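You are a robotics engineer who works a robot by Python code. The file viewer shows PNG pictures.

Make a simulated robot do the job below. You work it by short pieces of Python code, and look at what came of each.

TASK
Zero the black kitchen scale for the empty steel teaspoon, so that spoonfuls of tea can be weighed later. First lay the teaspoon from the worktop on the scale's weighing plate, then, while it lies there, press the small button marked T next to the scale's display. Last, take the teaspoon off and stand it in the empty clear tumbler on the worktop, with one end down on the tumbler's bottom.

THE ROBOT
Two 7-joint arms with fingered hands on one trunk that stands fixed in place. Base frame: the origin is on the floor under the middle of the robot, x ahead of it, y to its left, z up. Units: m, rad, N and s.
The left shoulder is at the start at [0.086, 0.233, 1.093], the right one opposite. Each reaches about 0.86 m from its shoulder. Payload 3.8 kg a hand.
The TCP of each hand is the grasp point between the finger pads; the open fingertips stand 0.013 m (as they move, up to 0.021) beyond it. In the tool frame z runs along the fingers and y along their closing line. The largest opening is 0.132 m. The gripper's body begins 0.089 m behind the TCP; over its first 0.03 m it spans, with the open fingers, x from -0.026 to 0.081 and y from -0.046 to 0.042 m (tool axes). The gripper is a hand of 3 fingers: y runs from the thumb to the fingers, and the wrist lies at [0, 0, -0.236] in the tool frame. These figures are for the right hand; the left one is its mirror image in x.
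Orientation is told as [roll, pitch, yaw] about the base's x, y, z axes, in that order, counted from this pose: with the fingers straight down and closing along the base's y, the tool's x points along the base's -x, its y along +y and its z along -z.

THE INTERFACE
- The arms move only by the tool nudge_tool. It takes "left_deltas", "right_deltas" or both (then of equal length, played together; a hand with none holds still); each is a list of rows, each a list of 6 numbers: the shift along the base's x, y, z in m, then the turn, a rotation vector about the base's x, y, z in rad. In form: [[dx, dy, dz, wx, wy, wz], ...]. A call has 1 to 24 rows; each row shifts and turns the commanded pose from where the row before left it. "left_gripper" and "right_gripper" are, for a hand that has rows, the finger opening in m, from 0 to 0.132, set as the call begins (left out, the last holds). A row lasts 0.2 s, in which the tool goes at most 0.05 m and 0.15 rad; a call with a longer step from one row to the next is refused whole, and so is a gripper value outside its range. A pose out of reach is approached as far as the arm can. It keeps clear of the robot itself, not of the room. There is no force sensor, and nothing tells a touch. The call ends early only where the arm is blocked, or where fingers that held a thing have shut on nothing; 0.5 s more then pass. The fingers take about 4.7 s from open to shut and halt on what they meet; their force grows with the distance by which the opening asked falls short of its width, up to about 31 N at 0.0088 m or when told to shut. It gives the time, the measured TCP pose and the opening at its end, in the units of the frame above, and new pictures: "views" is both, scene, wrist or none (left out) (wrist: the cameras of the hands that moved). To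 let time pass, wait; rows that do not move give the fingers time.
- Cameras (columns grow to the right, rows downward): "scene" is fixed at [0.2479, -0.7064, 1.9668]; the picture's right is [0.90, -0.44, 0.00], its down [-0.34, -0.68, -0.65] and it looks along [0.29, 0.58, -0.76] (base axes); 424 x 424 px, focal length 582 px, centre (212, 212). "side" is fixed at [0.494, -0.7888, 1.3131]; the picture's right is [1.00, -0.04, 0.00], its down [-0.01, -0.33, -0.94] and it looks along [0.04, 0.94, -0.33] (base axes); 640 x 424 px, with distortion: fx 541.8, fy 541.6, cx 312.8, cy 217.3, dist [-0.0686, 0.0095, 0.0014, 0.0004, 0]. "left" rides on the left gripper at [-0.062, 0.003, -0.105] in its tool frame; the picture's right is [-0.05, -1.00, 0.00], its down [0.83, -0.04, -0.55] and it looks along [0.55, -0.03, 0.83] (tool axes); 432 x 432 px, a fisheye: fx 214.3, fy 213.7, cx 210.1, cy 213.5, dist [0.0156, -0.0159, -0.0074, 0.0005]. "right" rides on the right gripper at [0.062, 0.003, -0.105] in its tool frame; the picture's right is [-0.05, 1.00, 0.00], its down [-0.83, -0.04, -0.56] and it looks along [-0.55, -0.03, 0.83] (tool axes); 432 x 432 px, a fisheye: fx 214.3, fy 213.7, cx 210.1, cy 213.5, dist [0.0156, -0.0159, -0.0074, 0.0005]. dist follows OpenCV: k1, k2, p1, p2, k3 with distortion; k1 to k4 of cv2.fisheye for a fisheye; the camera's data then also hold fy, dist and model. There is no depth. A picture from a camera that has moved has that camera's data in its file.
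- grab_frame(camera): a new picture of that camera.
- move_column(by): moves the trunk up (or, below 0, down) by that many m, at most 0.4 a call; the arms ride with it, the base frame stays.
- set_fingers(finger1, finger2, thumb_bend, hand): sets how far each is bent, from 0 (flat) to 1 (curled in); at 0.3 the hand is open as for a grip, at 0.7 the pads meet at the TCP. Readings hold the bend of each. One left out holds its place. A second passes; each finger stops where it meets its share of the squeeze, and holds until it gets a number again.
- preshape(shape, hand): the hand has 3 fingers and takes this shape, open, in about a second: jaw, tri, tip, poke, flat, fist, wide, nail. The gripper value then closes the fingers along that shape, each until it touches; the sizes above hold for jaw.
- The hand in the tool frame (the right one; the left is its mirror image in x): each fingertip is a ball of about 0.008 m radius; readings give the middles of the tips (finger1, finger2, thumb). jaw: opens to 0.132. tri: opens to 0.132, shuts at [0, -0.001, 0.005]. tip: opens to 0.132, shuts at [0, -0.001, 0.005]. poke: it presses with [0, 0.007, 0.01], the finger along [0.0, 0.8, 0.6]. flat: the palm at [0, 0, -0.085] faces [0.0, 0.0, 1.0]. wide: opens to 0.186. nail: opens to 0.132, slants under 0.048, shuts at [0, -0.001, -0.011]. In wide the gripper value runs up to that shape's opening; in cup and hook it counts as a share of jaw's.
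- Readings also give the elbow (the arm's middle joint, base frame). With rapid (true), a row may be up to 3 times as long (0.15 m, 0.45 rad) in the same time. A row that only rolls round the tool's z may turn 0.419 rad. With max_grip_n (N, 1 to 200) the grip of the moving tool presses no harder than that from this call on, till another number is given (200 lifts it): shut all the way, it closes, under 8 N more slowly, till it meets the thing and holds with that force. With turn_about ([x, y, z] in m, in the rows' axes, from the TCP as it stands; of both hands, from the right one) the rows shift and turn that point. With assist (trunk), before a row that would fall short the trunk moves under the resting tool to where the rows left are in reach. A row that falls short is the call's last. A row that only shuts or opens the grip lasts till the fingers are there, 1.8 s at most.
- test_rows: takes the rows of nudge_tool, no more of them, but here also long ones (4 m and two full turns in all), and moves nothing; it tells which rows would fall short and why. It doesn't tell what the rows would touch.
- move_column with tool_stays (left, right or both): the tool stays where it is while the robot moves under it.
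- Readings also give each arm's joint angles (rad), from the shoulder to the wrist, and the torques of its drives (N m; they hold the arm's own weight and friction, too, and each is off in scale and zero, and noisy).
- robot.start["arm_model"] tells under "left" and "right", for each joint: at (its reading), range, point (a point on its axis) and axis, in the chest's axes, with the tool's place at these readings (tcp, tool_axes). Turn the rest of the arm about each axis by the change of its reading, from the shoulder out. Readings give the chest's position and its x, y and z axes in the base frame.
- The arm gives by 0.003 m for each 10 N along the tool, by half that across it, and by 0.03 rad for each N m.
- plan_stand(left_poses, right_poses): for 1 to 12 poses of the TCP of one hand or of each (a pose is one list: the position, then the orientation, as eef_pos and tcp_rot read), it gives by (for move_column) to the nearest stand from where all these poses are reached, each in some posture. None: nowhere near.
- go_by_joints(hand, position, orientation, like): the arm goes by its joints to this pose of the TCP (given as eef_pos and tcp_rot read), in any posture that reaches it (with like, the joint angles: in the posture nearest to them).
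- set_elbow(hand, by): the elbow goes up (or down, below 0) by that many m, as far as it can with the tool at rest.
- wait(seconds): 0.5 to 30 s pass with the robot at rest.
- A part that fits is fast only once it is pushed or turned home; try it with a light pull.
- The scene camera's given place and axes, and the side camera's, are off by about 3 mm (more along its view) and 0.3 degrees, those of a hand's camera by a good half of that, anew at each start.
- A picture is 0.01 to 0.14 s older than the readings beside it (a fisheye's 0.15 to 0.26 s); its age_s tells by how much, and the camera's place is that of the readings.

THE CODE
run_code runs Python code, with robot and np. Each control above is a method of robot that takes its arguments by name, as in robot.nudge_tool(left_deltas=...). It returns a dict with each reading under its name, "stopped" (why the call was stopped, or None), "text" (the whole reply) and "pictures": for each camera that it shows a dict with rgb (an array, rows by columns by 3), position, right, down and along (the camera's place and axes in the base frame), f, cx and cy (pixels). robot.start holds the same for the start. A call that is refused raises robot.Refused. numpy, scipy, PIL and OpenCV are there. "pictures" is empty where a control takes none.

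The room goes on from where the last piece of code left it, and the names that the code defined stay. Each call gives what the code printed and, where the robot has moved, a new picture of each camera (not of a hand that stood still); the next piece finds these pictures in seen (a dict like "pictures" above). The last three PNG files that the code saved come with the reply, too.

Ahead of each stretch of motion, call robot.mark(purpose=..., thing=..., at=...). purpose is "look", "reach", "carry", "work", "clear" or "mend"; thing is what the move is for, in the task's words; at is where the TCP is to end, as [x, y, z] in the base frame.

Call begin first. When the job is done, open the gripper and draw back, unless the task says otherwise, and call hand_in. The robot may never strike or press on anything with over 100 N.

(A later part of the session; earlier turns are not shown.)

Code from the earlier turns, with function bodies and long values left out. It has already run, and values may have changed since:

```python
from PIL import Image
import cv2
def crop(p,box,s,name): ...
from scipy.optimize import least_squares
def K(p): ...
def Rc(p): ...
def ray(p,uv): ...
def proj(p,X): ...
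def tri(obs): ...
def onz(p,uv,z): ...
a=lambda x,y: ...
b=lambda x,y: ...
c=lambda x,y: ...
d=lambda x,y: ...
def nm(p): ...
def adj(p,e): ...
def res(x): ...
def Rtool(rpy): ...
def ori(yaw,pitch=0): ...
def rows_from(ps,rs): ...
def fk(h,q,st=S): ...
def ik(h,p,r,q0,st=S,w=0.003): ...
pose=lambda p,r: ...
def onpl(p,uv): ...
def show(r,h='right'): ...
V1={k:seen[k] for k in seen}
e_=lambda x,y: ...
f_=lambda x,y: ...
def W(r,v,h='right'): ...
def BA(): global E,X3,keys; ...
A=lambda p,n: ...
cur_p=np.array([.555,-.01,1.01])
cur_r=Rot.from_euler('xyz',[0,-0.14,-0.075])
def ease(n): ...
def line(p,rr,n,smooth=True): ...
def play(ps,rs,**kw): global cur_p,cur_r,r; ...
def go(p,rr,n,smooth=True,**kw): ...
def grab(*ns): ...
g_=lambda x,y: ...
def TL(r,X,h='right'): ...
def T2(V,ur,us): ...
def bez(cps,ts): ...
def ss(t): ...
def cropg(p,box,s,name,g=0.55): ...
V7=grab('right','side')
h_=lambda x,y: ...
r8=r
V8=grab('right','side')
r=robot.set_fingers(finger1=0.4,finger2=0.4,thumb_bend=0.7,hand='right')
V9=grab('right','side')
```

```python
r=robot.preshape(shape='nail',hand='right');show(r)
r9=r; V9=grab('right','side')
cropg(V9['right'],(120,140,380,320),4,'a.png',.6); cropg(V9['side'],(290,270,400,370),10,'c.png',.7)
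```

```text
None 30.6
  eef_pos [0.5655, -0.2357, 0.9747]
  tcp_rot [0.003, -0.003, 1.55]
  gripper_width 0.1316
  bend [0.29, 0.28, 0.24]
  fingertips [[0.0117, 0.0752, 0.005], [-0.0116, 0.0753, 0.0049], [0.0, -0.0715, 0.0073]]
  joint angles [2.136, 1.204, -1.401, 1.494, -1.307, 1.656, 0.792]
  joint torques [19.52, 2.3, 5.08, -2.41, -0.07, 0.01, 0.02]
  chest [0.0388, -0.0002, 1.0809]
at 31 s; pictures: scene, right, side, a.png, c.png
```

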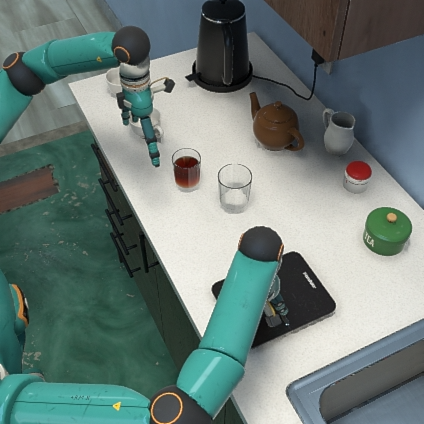

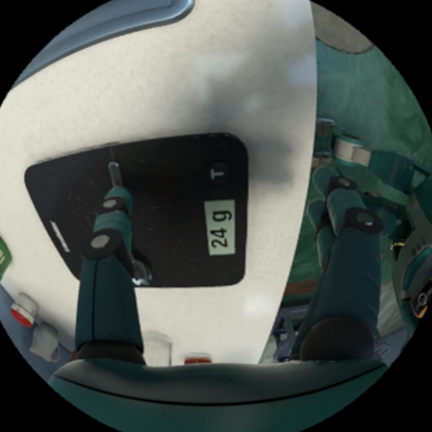

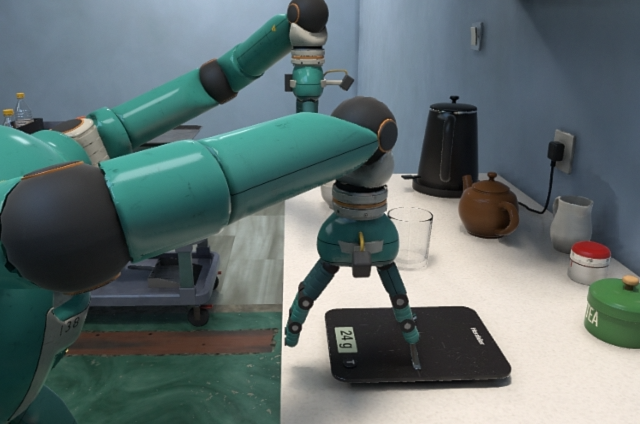

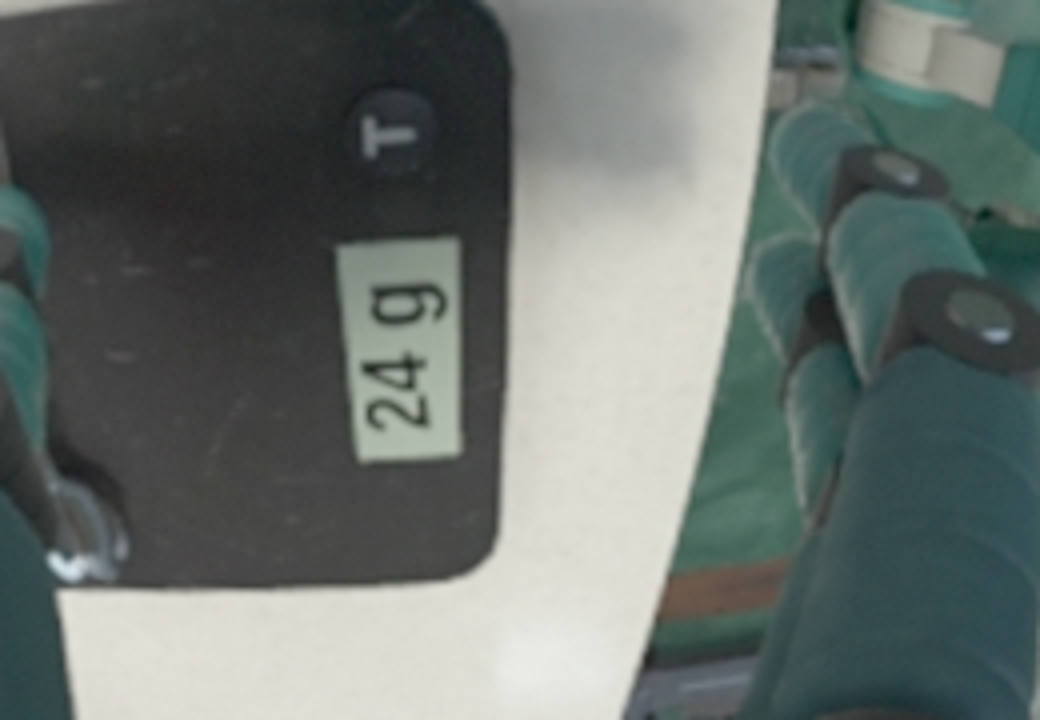

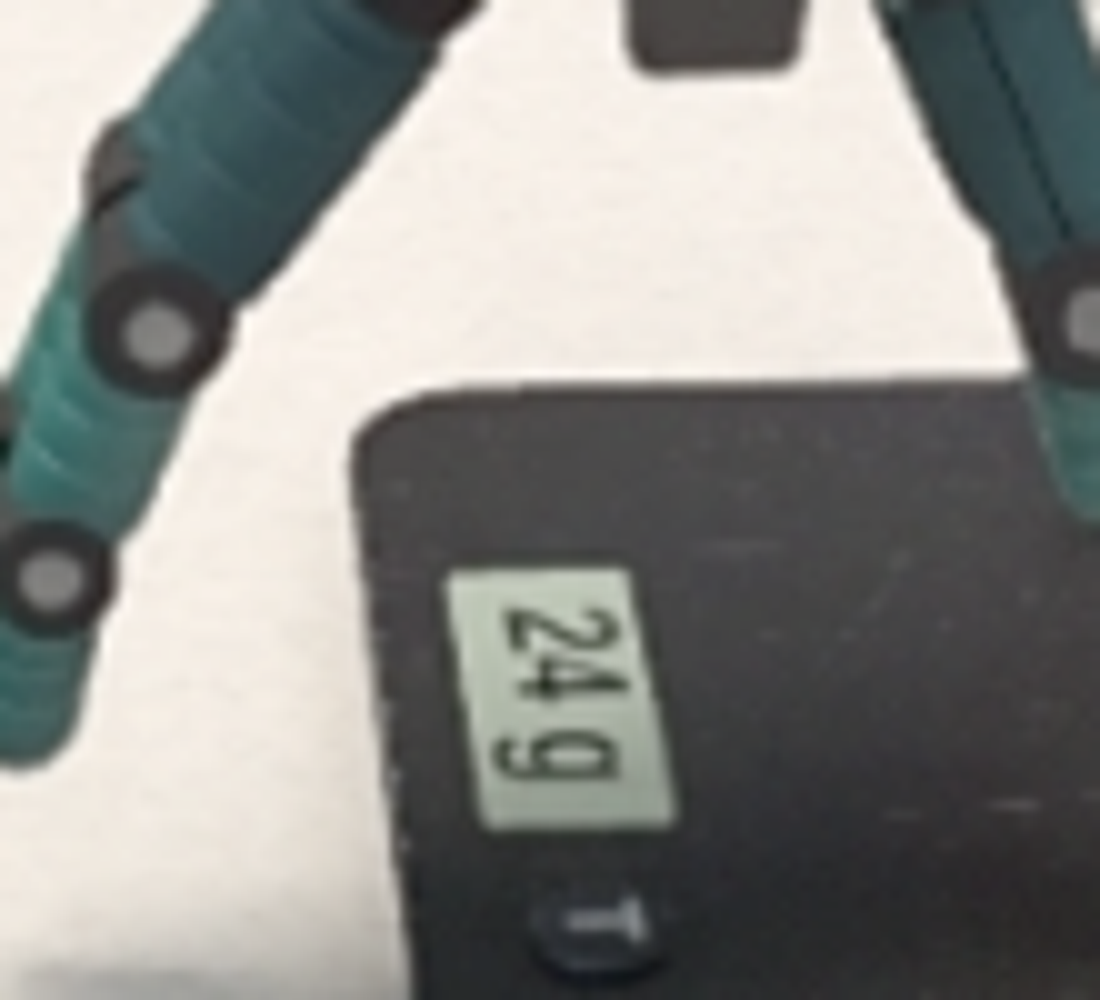

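```python
Tb=np.array([.5615,-.2363,.932])
off=Rtool([0,0,1.553])@np.array([0,-.074,.005])
robot.mark(purpose='reach',thing='button marked T',at=[float(v) for v in (Tb-off+[0,0,.008])])
end=Tb-off+[0,0,.008+.009];N=8
play(bez([cur_p,end+[0.01,0,.02],end],ease(N)),[cur_r]*(N+1))
r10=r; V10=grab('right','side')
print([W(r,t).round(4) for t in r['right_fingertips']])
cropg(V10['right'],(40,140,180,280),7,'a.png',.6); cropg(V10['side'],(315,315,395,385),12,'c.png',.6)
print((proj(A(V10['side'],'side'),[W(r,r['right_fingertips'][2]),Tb,Tb+[0,0,.017]])-[315,315])*12,(proj(A(V10['right'],'right'),[W(r,r['right_fingertips'][2]),Tb,Tb+[0,0,.017]])-[40,140])*7)
```

```text
None 32.5
  eef_pos [0.4888, -0.2358, 0.9542]
  tcp_rot [0.001, -0.003, 1.55]
  gripper_width 0.1315
  bend [0.3, 0.3, 0.3]
  fingertips [[0.0117, 0.0739, 0.0059], [-0.012, 0.0748, 0.0055], [-0.0001, -0.0747, 0.0039]]
  joint angles [2.093, 1.379, -1.372, 1.878, -1.29, 1.593, 0.991]
  joint torques [15.76, 1.72, 4.97, -2.33, -0.13, -0.07, 0.07]
  chest [0.0387, -0.0003, 1.0809]
  cmd [ 0.4875 -0.235   0.954 ] [0.    0.    1.553]
[array([ 0.4147, -0.2459,  0.9483]), array([ 0.4143, -0.2222,  0.9488]), array([ 0.5635, -0.2372,  0.9502])]
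[[448.84108073 415.10638296]
 [423.63852084 565.29777147]
 [427.65856335 420.85777599]] [[396.13797452 461.68133502]
 [489.0421071  374.4100461 ]
 [421.81834581 461.66793252]]
at 32 s; pictures: scene, right, side, a.png, c.png
```

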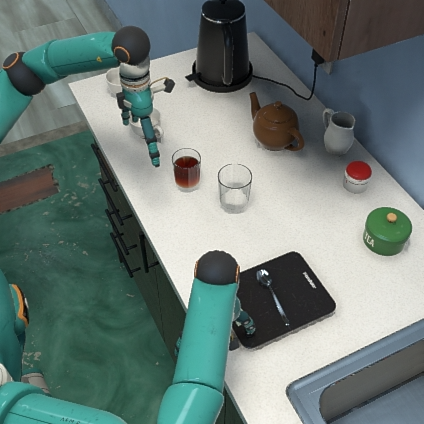

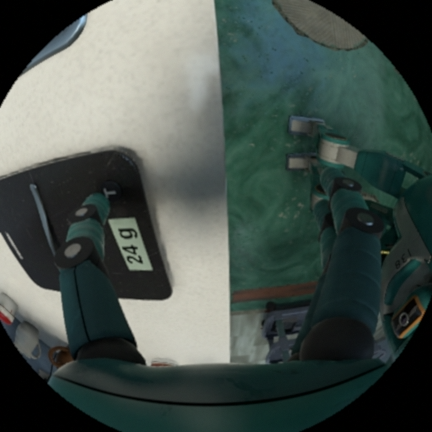

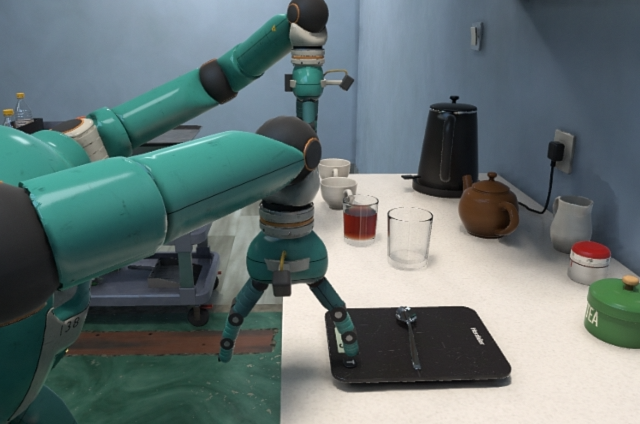

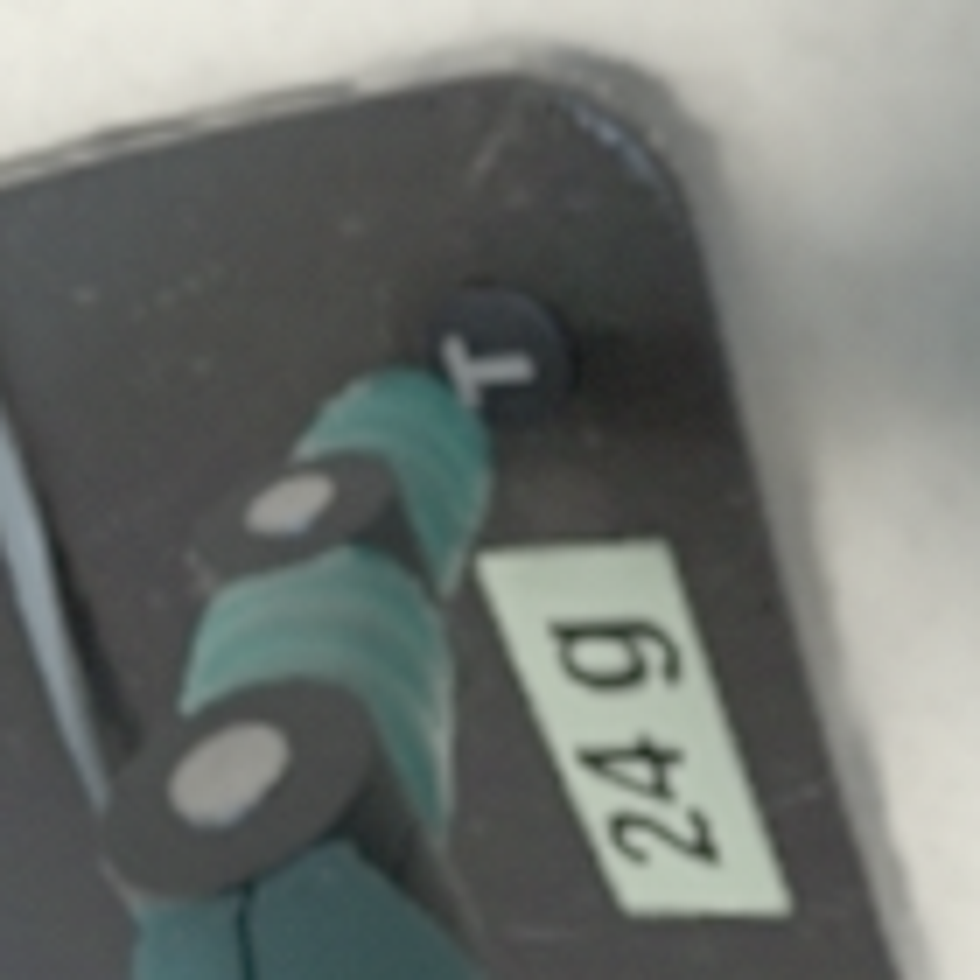

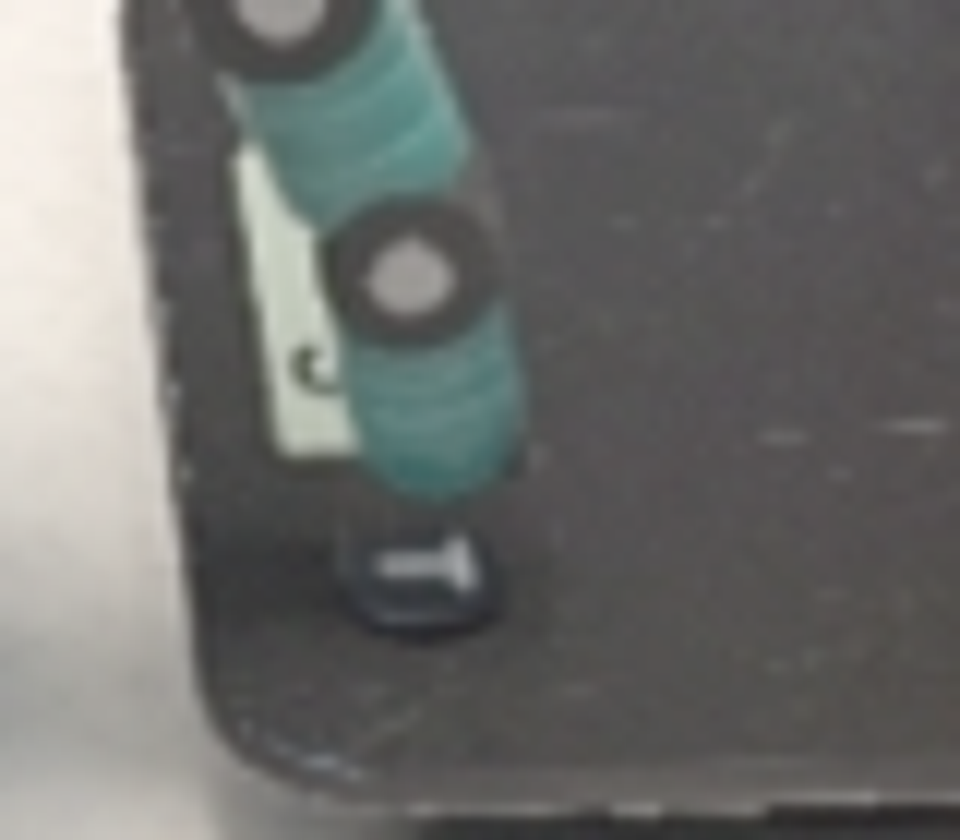

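```python
end=cur_p+[-.002,0,-.014]
robot.mark(purpose='work',thing='button marked T',at=[float(v) for v in end])
go(end,cur_r,5)
r11=r; V11=grab('right','side')
print([W(r,t).round(4) for t in r['right_fingertips']])
cropg(V11['right'],(40,140,180,280),7,'a.png',.6); cropg(V11['side'],(315,315,395,385),12,'c.png',.6)
```

```text
None 33.7
  eef_pos [0.4856, -0.2346, 0.941]
  tcp_rot [-0.001, -0.003, 1.55]
  gripper_width 0.1314
  bend [0.3, 0.3, 0.31]
  fingertips [[0.0117, 0.0739, 0.0059], [-0.012, 0.0748, 0.0055], [-0.0001, -0.0747, 0.0039]]
  joint angles [2.089, 1.384, -1.41, 1.902, -1.304, 1.552, 0.998]
  joint torques [14.72, 2.24, 4.68, -2.06, -0.12, -0.1, 0.08]
  chest [0.0386, -0.0002, 1.0811]
  cmd [ 0.4855 -0.235   0.94  ] [0.    0.    1.553]
[array([ 0.4115, -0.2447,  0.935 ]), array([ 0.4111, -0.221 ,  0.9355]), array([ 0.5603, -0.236 ,  0.9372])]
at 34 s; pictures: scene, right, side, a.png, c.png
```

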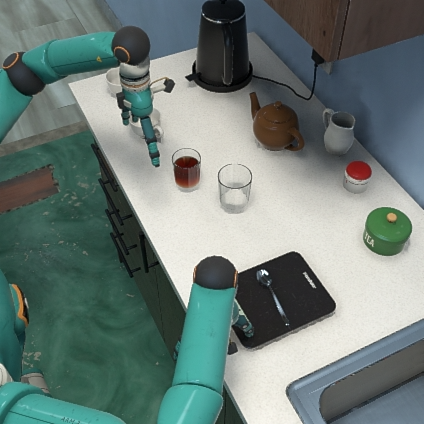

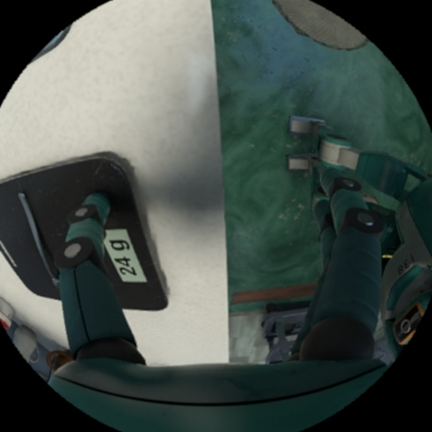

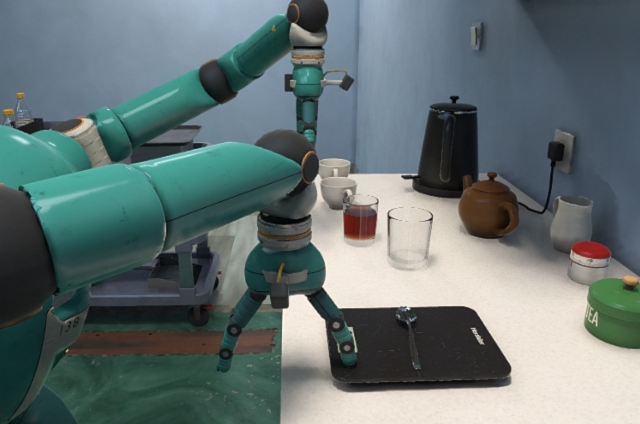

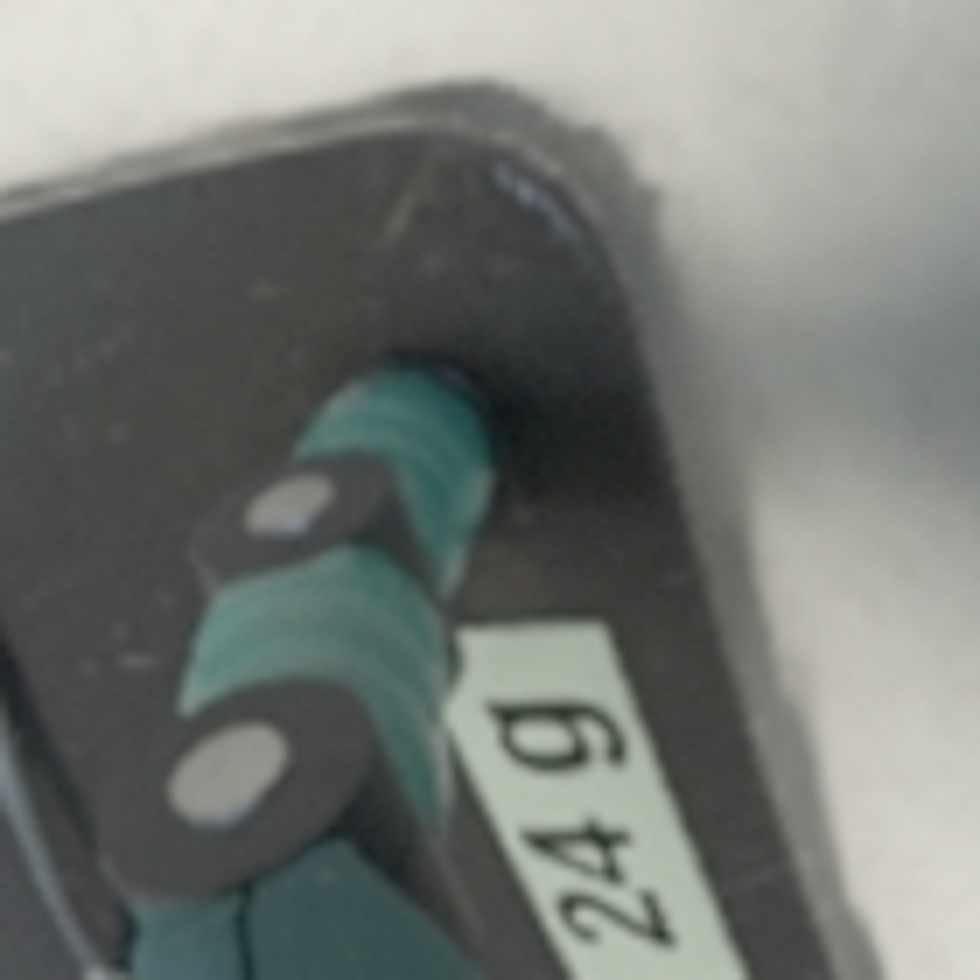

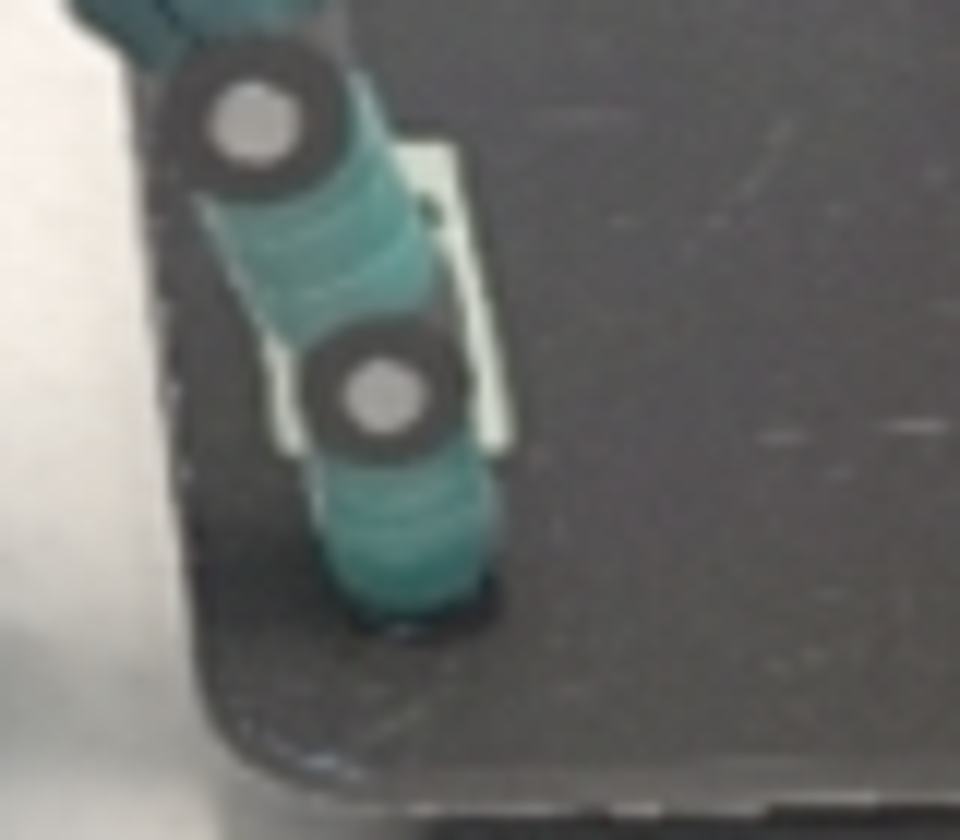

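```python
end=cur_p+[.0005,0,-.0025]
robot.mark(purpose='work',thing='button marked T',at=[float(v) for v in end])
go(end,cur_r,2)
r12=r; V12=grab('right','side')
print([W(r,t).round(4) for t in r['right_fingertips']])
cropg(V12['right'],(40,140,180,290),7,'a.png',.6); cropg(V12['side'],(315,315,395,385),12,'c.png',.6)
```

```text
None 34.2
  eef_pos [0.4868, -0.2349, 0.9389]
  tcp_rot [-0.007, -0.004, 1.55]
  gripper_width 0.1315
  bend [0.3, 0.3, 0.3]
  fingertips [[0.0117, 0.0739, 0.0059], [-0.012, 0.0748, 0.0055], [-0.0001, -0.0747, 0.0039]]
  joint angles [2.086, 1.384, -1.41, 1.904, -1.309, 1.545, 0.997]
  joint torques [14.29, 2.2, 4.3, -2.32, -0.38, -0.16, 0.1]
  chest [0.0383, -0.0001, 1.0811]
  cmd [ 0.486  -0.235   0.9375] [0.    0.    1.553]
[array([ 0.4127, -0.245 ,  0.9324]), array([ 0.4123, -0.2213,  0.9329]), array([ 0.5615, -0.2363,  0.9355])]
at 34 s; pictures: scene, side, a.png, c.png
```

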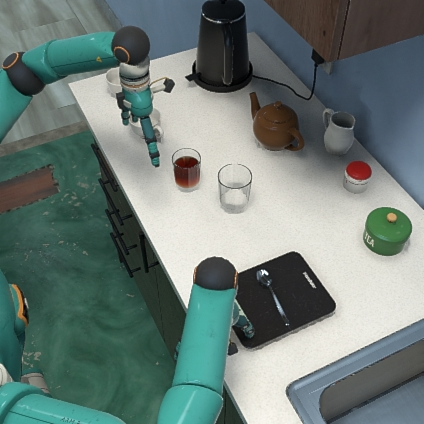

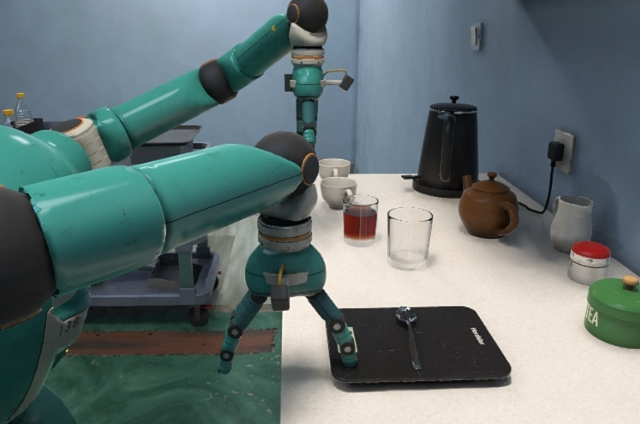

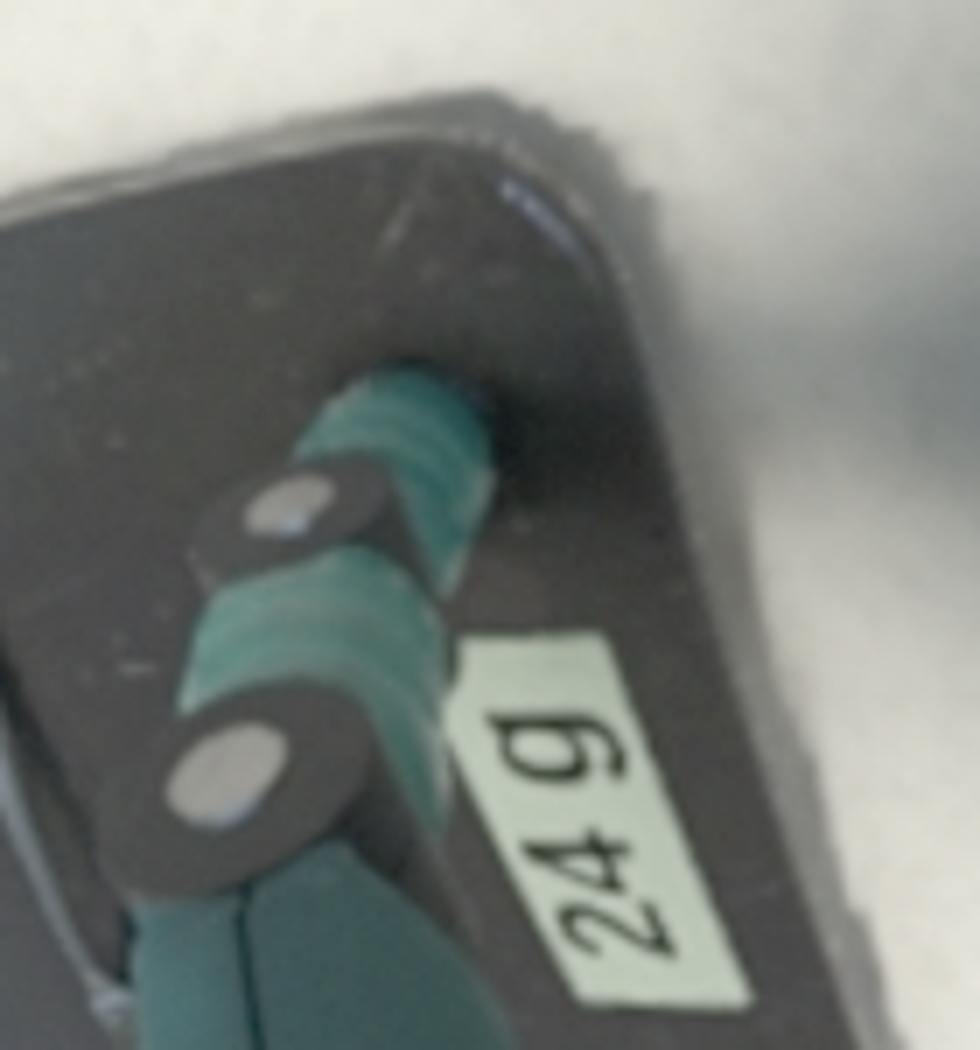

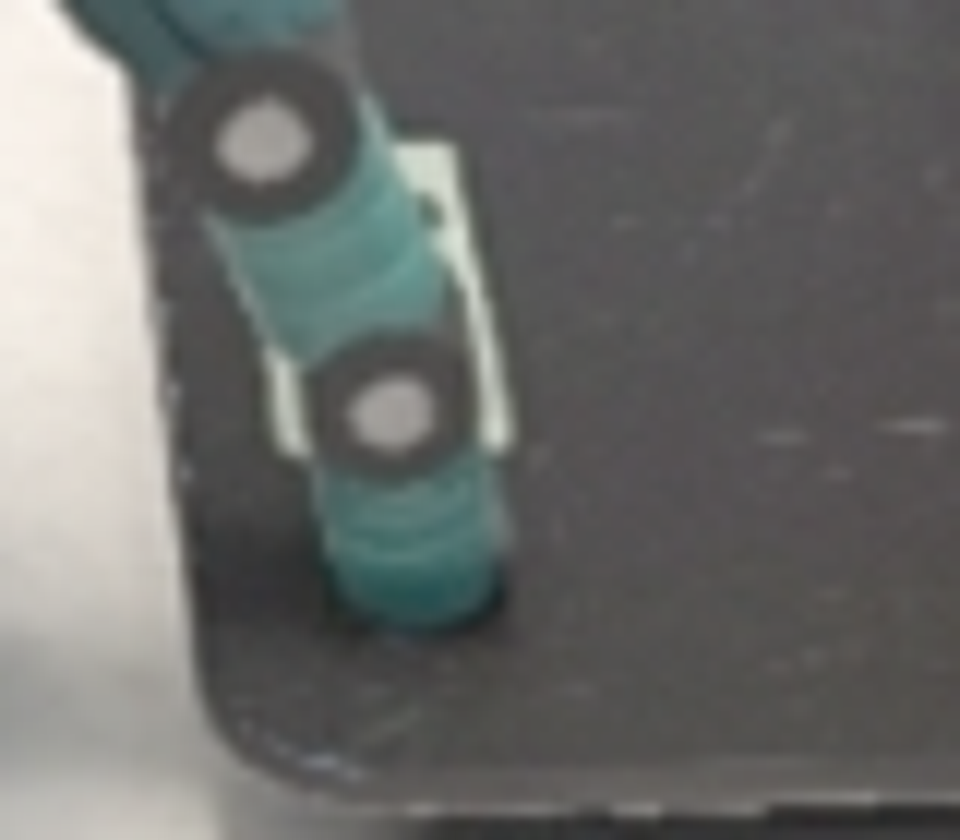

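```python
end=cur_p+[-.0005,0,-.0025]
robot.mark(purpose='work',thing='button marked T',at=[float(v) for v in end])
go(end,cur_r,2)
r13=r; V13=grab('right','side')
print([W(r,t).round(4) for t in r['right_fingertips']])
cropg(V13['right'],(40,140,180,290),7,'a.png',.6); cropg(V13['side'],(315,315,395,385),12,'c.png',.6)
```

```text
None 34.9
  eef_pos [0.4862, -0.235, 0.9373]
  tcp_rot [-0.013, -0.004, 1.549]
  gripper_width 0.1318
  bend [0.3, 0.3, 0.3]
  fingertips [[0.0117, 0.0739, 0.0059], [-0.012, 0.0748, 0.0055], [-0.0001, -0.0747, 0.0039]]
  joint angles [2.082, 1.388, -1.41, 1.913, -1.318, 1.538, 1.005]
  joint torques [12.07, 1.67, 3.61, -2.17, -0.21, -0.34, 0.01]
  chest [0.0386, 0.0001, 1.0818]
  cmd [ 0.4855 -0.235   0.935 ] [0.    0.    1.553]
[array([ 0.4121, -0.2451,  0.9304]), array([ 0.4118, -0.2213,  0.9309]), array([ 0.5609, -0.2365,  0.9344])]
at 35 s; pictures: scene, side, a.png, c.png
```

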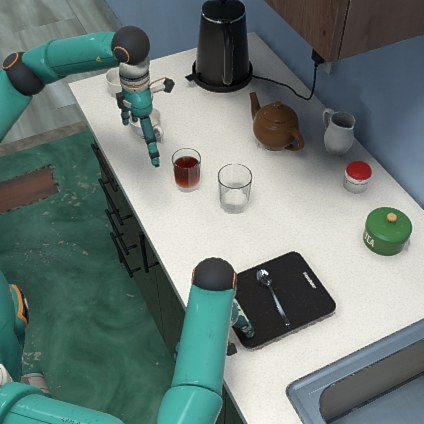

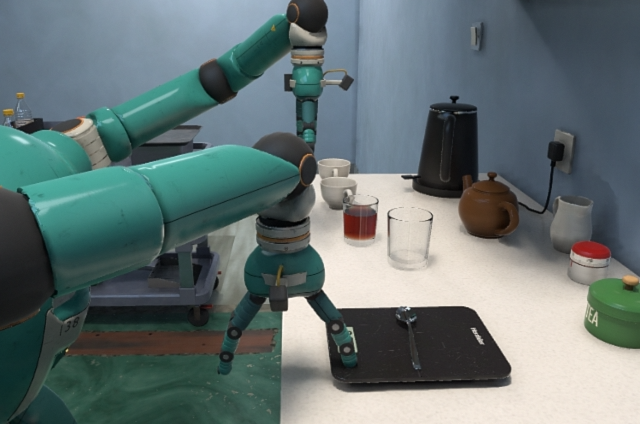

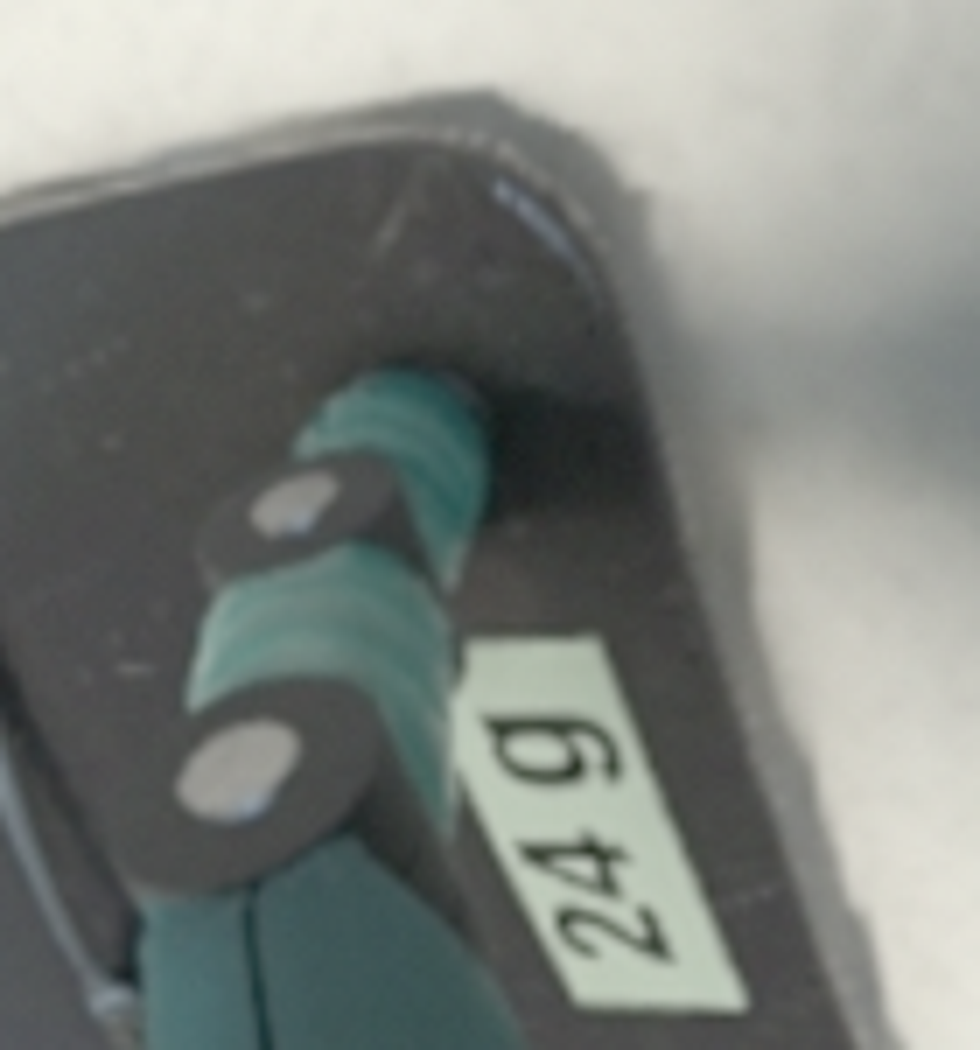

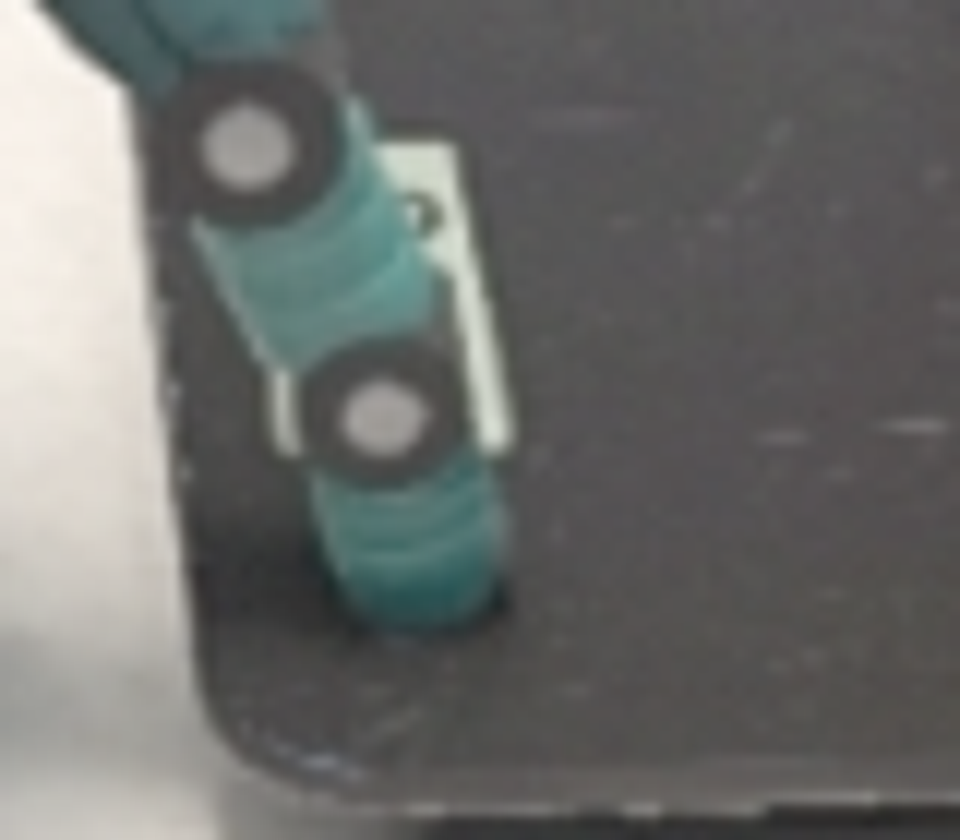

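```python
end=cur_p+[0,0,.03]
robot.mark(purpose='clear',thing='button marked T',at=[float(v) for v in end])
go(end,cur_r,4)
r14=r; V14=grab('right','side')
cropg(V14['right'],(10,130,190,300),6,'a.png',.6); cropg(V14['side'],(315,295,445,385),9,'c.png',.6)
```

```text
None 36.0
  eef_pos [0.4855, -0.235, 0.9657]
  tcp_rot [0.001, -0.003, 1.549]
  gripper_width 0.1318
  bend [0.3, 0.3, 0.3]
  fingertips [[0.0117, 0.0739, 0.0059], [-0.012, 0.0748, 0.0055], [-0.0001, -0.0747, 0.0039]]
  joint angles [2.122, 1.384, -1.381, 1.876, -1.269, 1.607, 0.991]
  joint torques [16.4, 1.53, 5.05, -2.87, -0.03, 0.03, 0.02]
  chest [0.0394, 0.0005, 1.0811]
  cmd [ 0.4855 -0.235   0.965 ] [0.    0.    1.553]
at 36 s; pictures: scene, right, side, a.png, c.png
```

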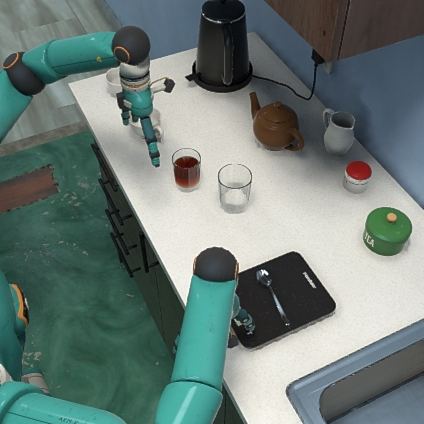

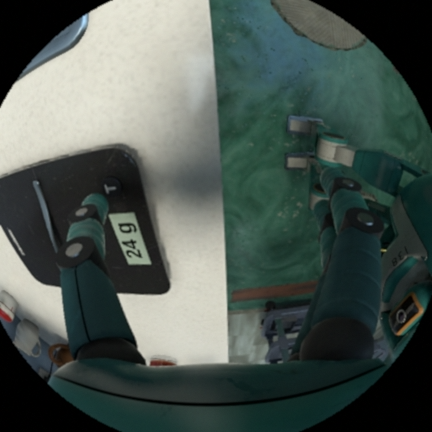

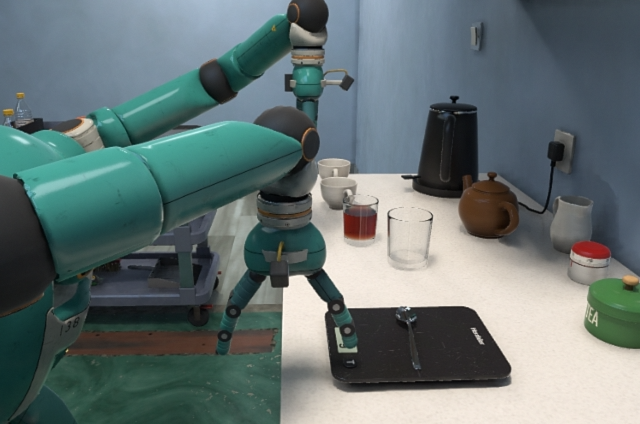

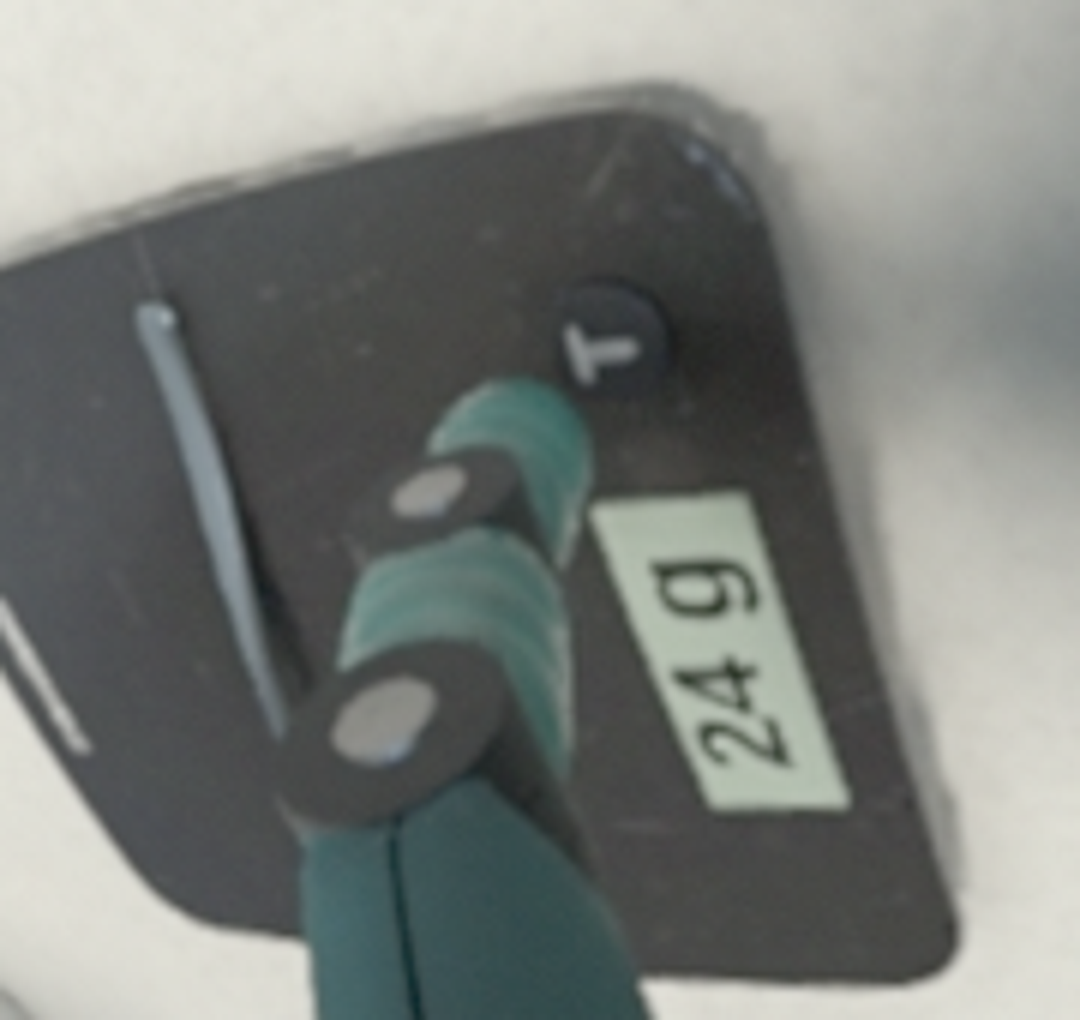

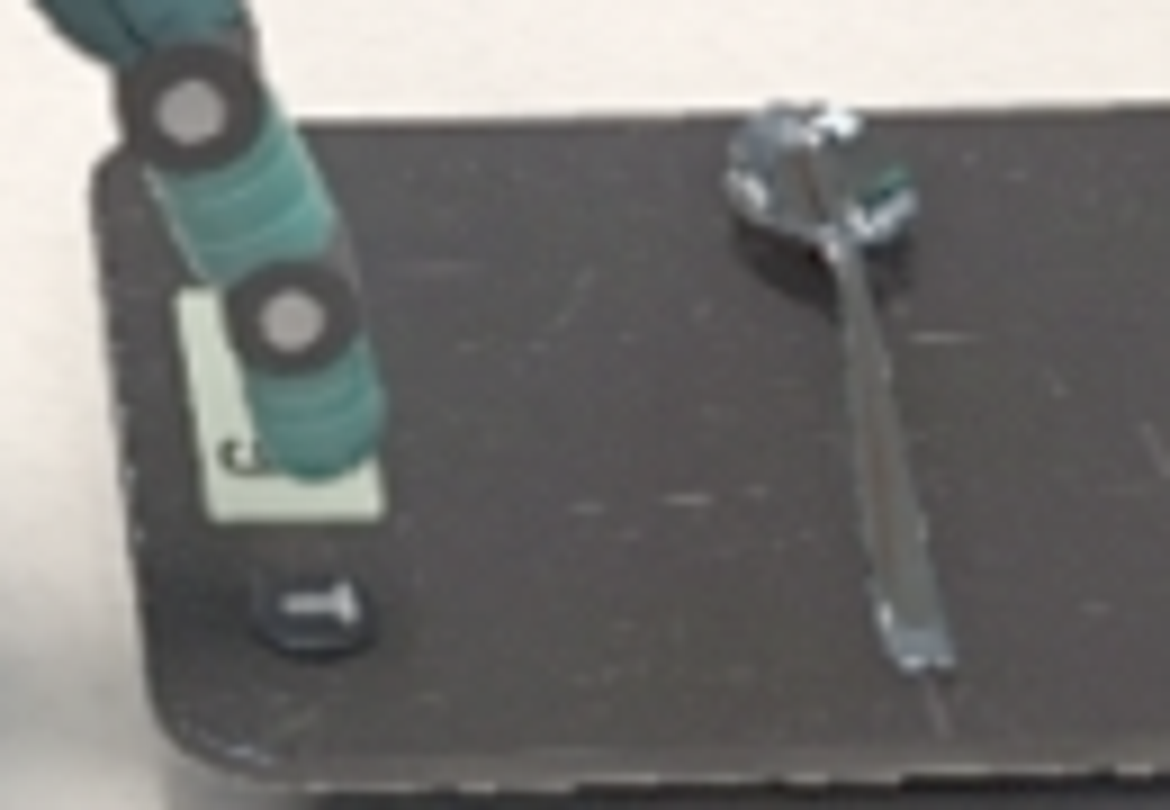

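```python
r=robot.wait(seconds=1.2)
V14=grab('right','side')
cropg(V14['right'],(10,130,190,300),4,'a.png',.6)
```

```text
at 37 s; pictures: scene, side, a.png
```

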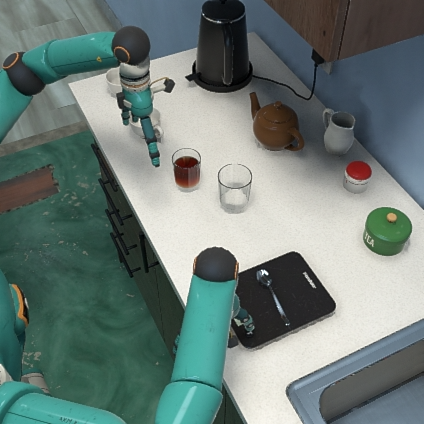

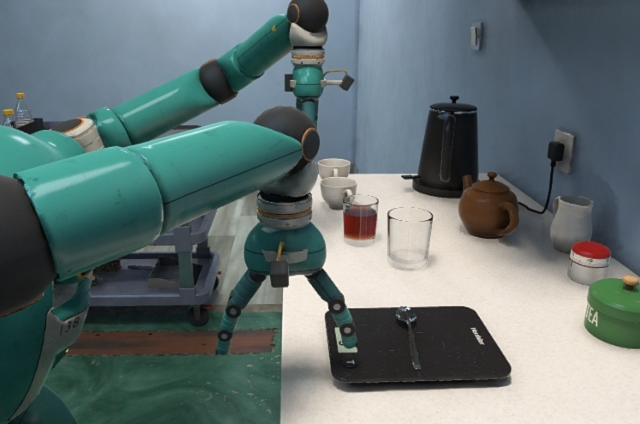

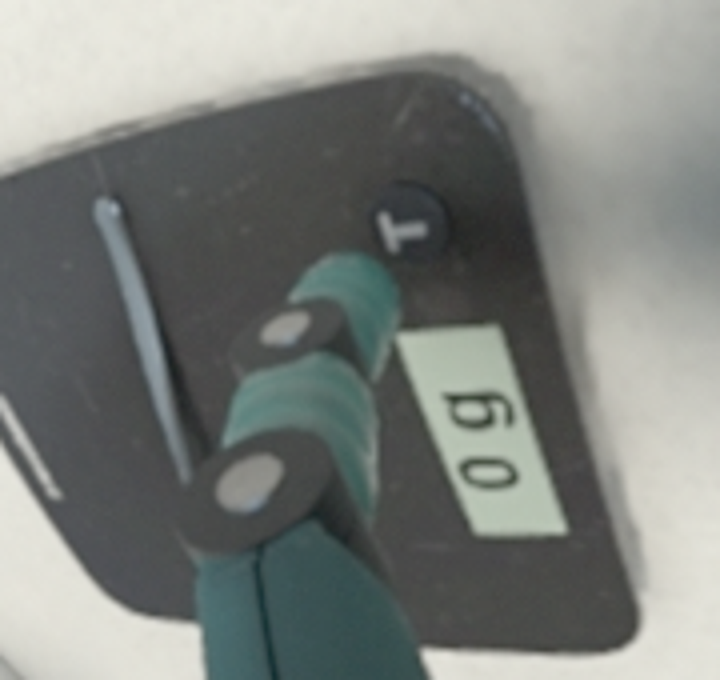

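```python
zp=.9293
for (x,y,h) in [(280,50,.0022),(302,350,.0045),(326,620,.010),(347,895,.0126),(368,1080,.0113)]:
    print(onz(A(V7['right'],'right'),(140+x/5,60+y/5),zp+h))
print(onz(A(V8['right'],'right'),(80+135/4,60+407/4),zp+.0022), onz(A(V14['side'],'side'),(315+925/9,295+674/9),zp+.0022),onz(A(V14['side'],'side'),(315+840/9,295+245/9),zp+.0126))
def overlay(p,n,box,s,name,curves,g=1.0):
    im=(255*(p['rgb']/255.)**g).astype(np.uint8)
    im=np.array(Image.fromarray(im).crop(box).resize(((box[2]-box[0])*s,(box[3]-box[1])*s),Image.BICUBIC))
    for cu in curves:
        for q in (proj(A(p,n),cu)-box[:2])*s: cv2.circle(im,(int(q[0]),int(q[1])),2,(255,0,0),-1)
    Image.fromarray(im).save(name)
rim_s=[b(487,172),b(716,176),b(600,134),b(600,208),b(520,195),b(690,199),b(520,145),b(685,148)]
rim_c=[a(291,180),a(460,185),a(375,119),a(372,241),a(315,136),a(436,137),a(315,226),a(432,226)]
th=np.linspace(0,2*np.pi,1440)
circ=lambda x,y,z,R,t=th:np.c_[x+R*np.cos(t),y+R*np.sin(t),z+0*t]
def fr(v): return [np.linalg.norm(proj(A(p,p['name']),circ(*v))-uv,axis=1).min() for p,uv in rim_s+rim_c]
g=least_squares(fr,[.702,.1,1.001,.038],x_scale=.003).x;print(g)
t2=np.linspace(0,2*np.pi,25)
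cv=[circ(*g,t2),circ(g[0],g[1],.9095,.035,t2),circ(g[0],g[1],.921,.033,t2)]
overlay(V14['side'],'side',(375,195,445,280),12,'a.png',cv,2.0)
overlay(V1['right'],'right',(270,205,345,315),9,'b.png',cv,1.5)
overlay(V7['right'],'right',(160,305,240,375),10,'c.png',cv,1.5)
```

```text
[ 0.6402 -0.2549  0.9315]
[ 0.6427 -0.2278  0.9338]
[ 0.6446 -0.2019  0.9393]
[ 0.648  -0.1643  0.9419]
[ 0.6514 -0.1197  0.9406]
[ 0.6401 -0.2532  0.9315] [ 0.6395 -0.2554  0.9315] [ 0.6466 -0.1638  0.9419]
[0.7017261  0.10014243 1.00154004 0.0394935 ]
at 37 s; pictures: a.png, b.png, c.png
```

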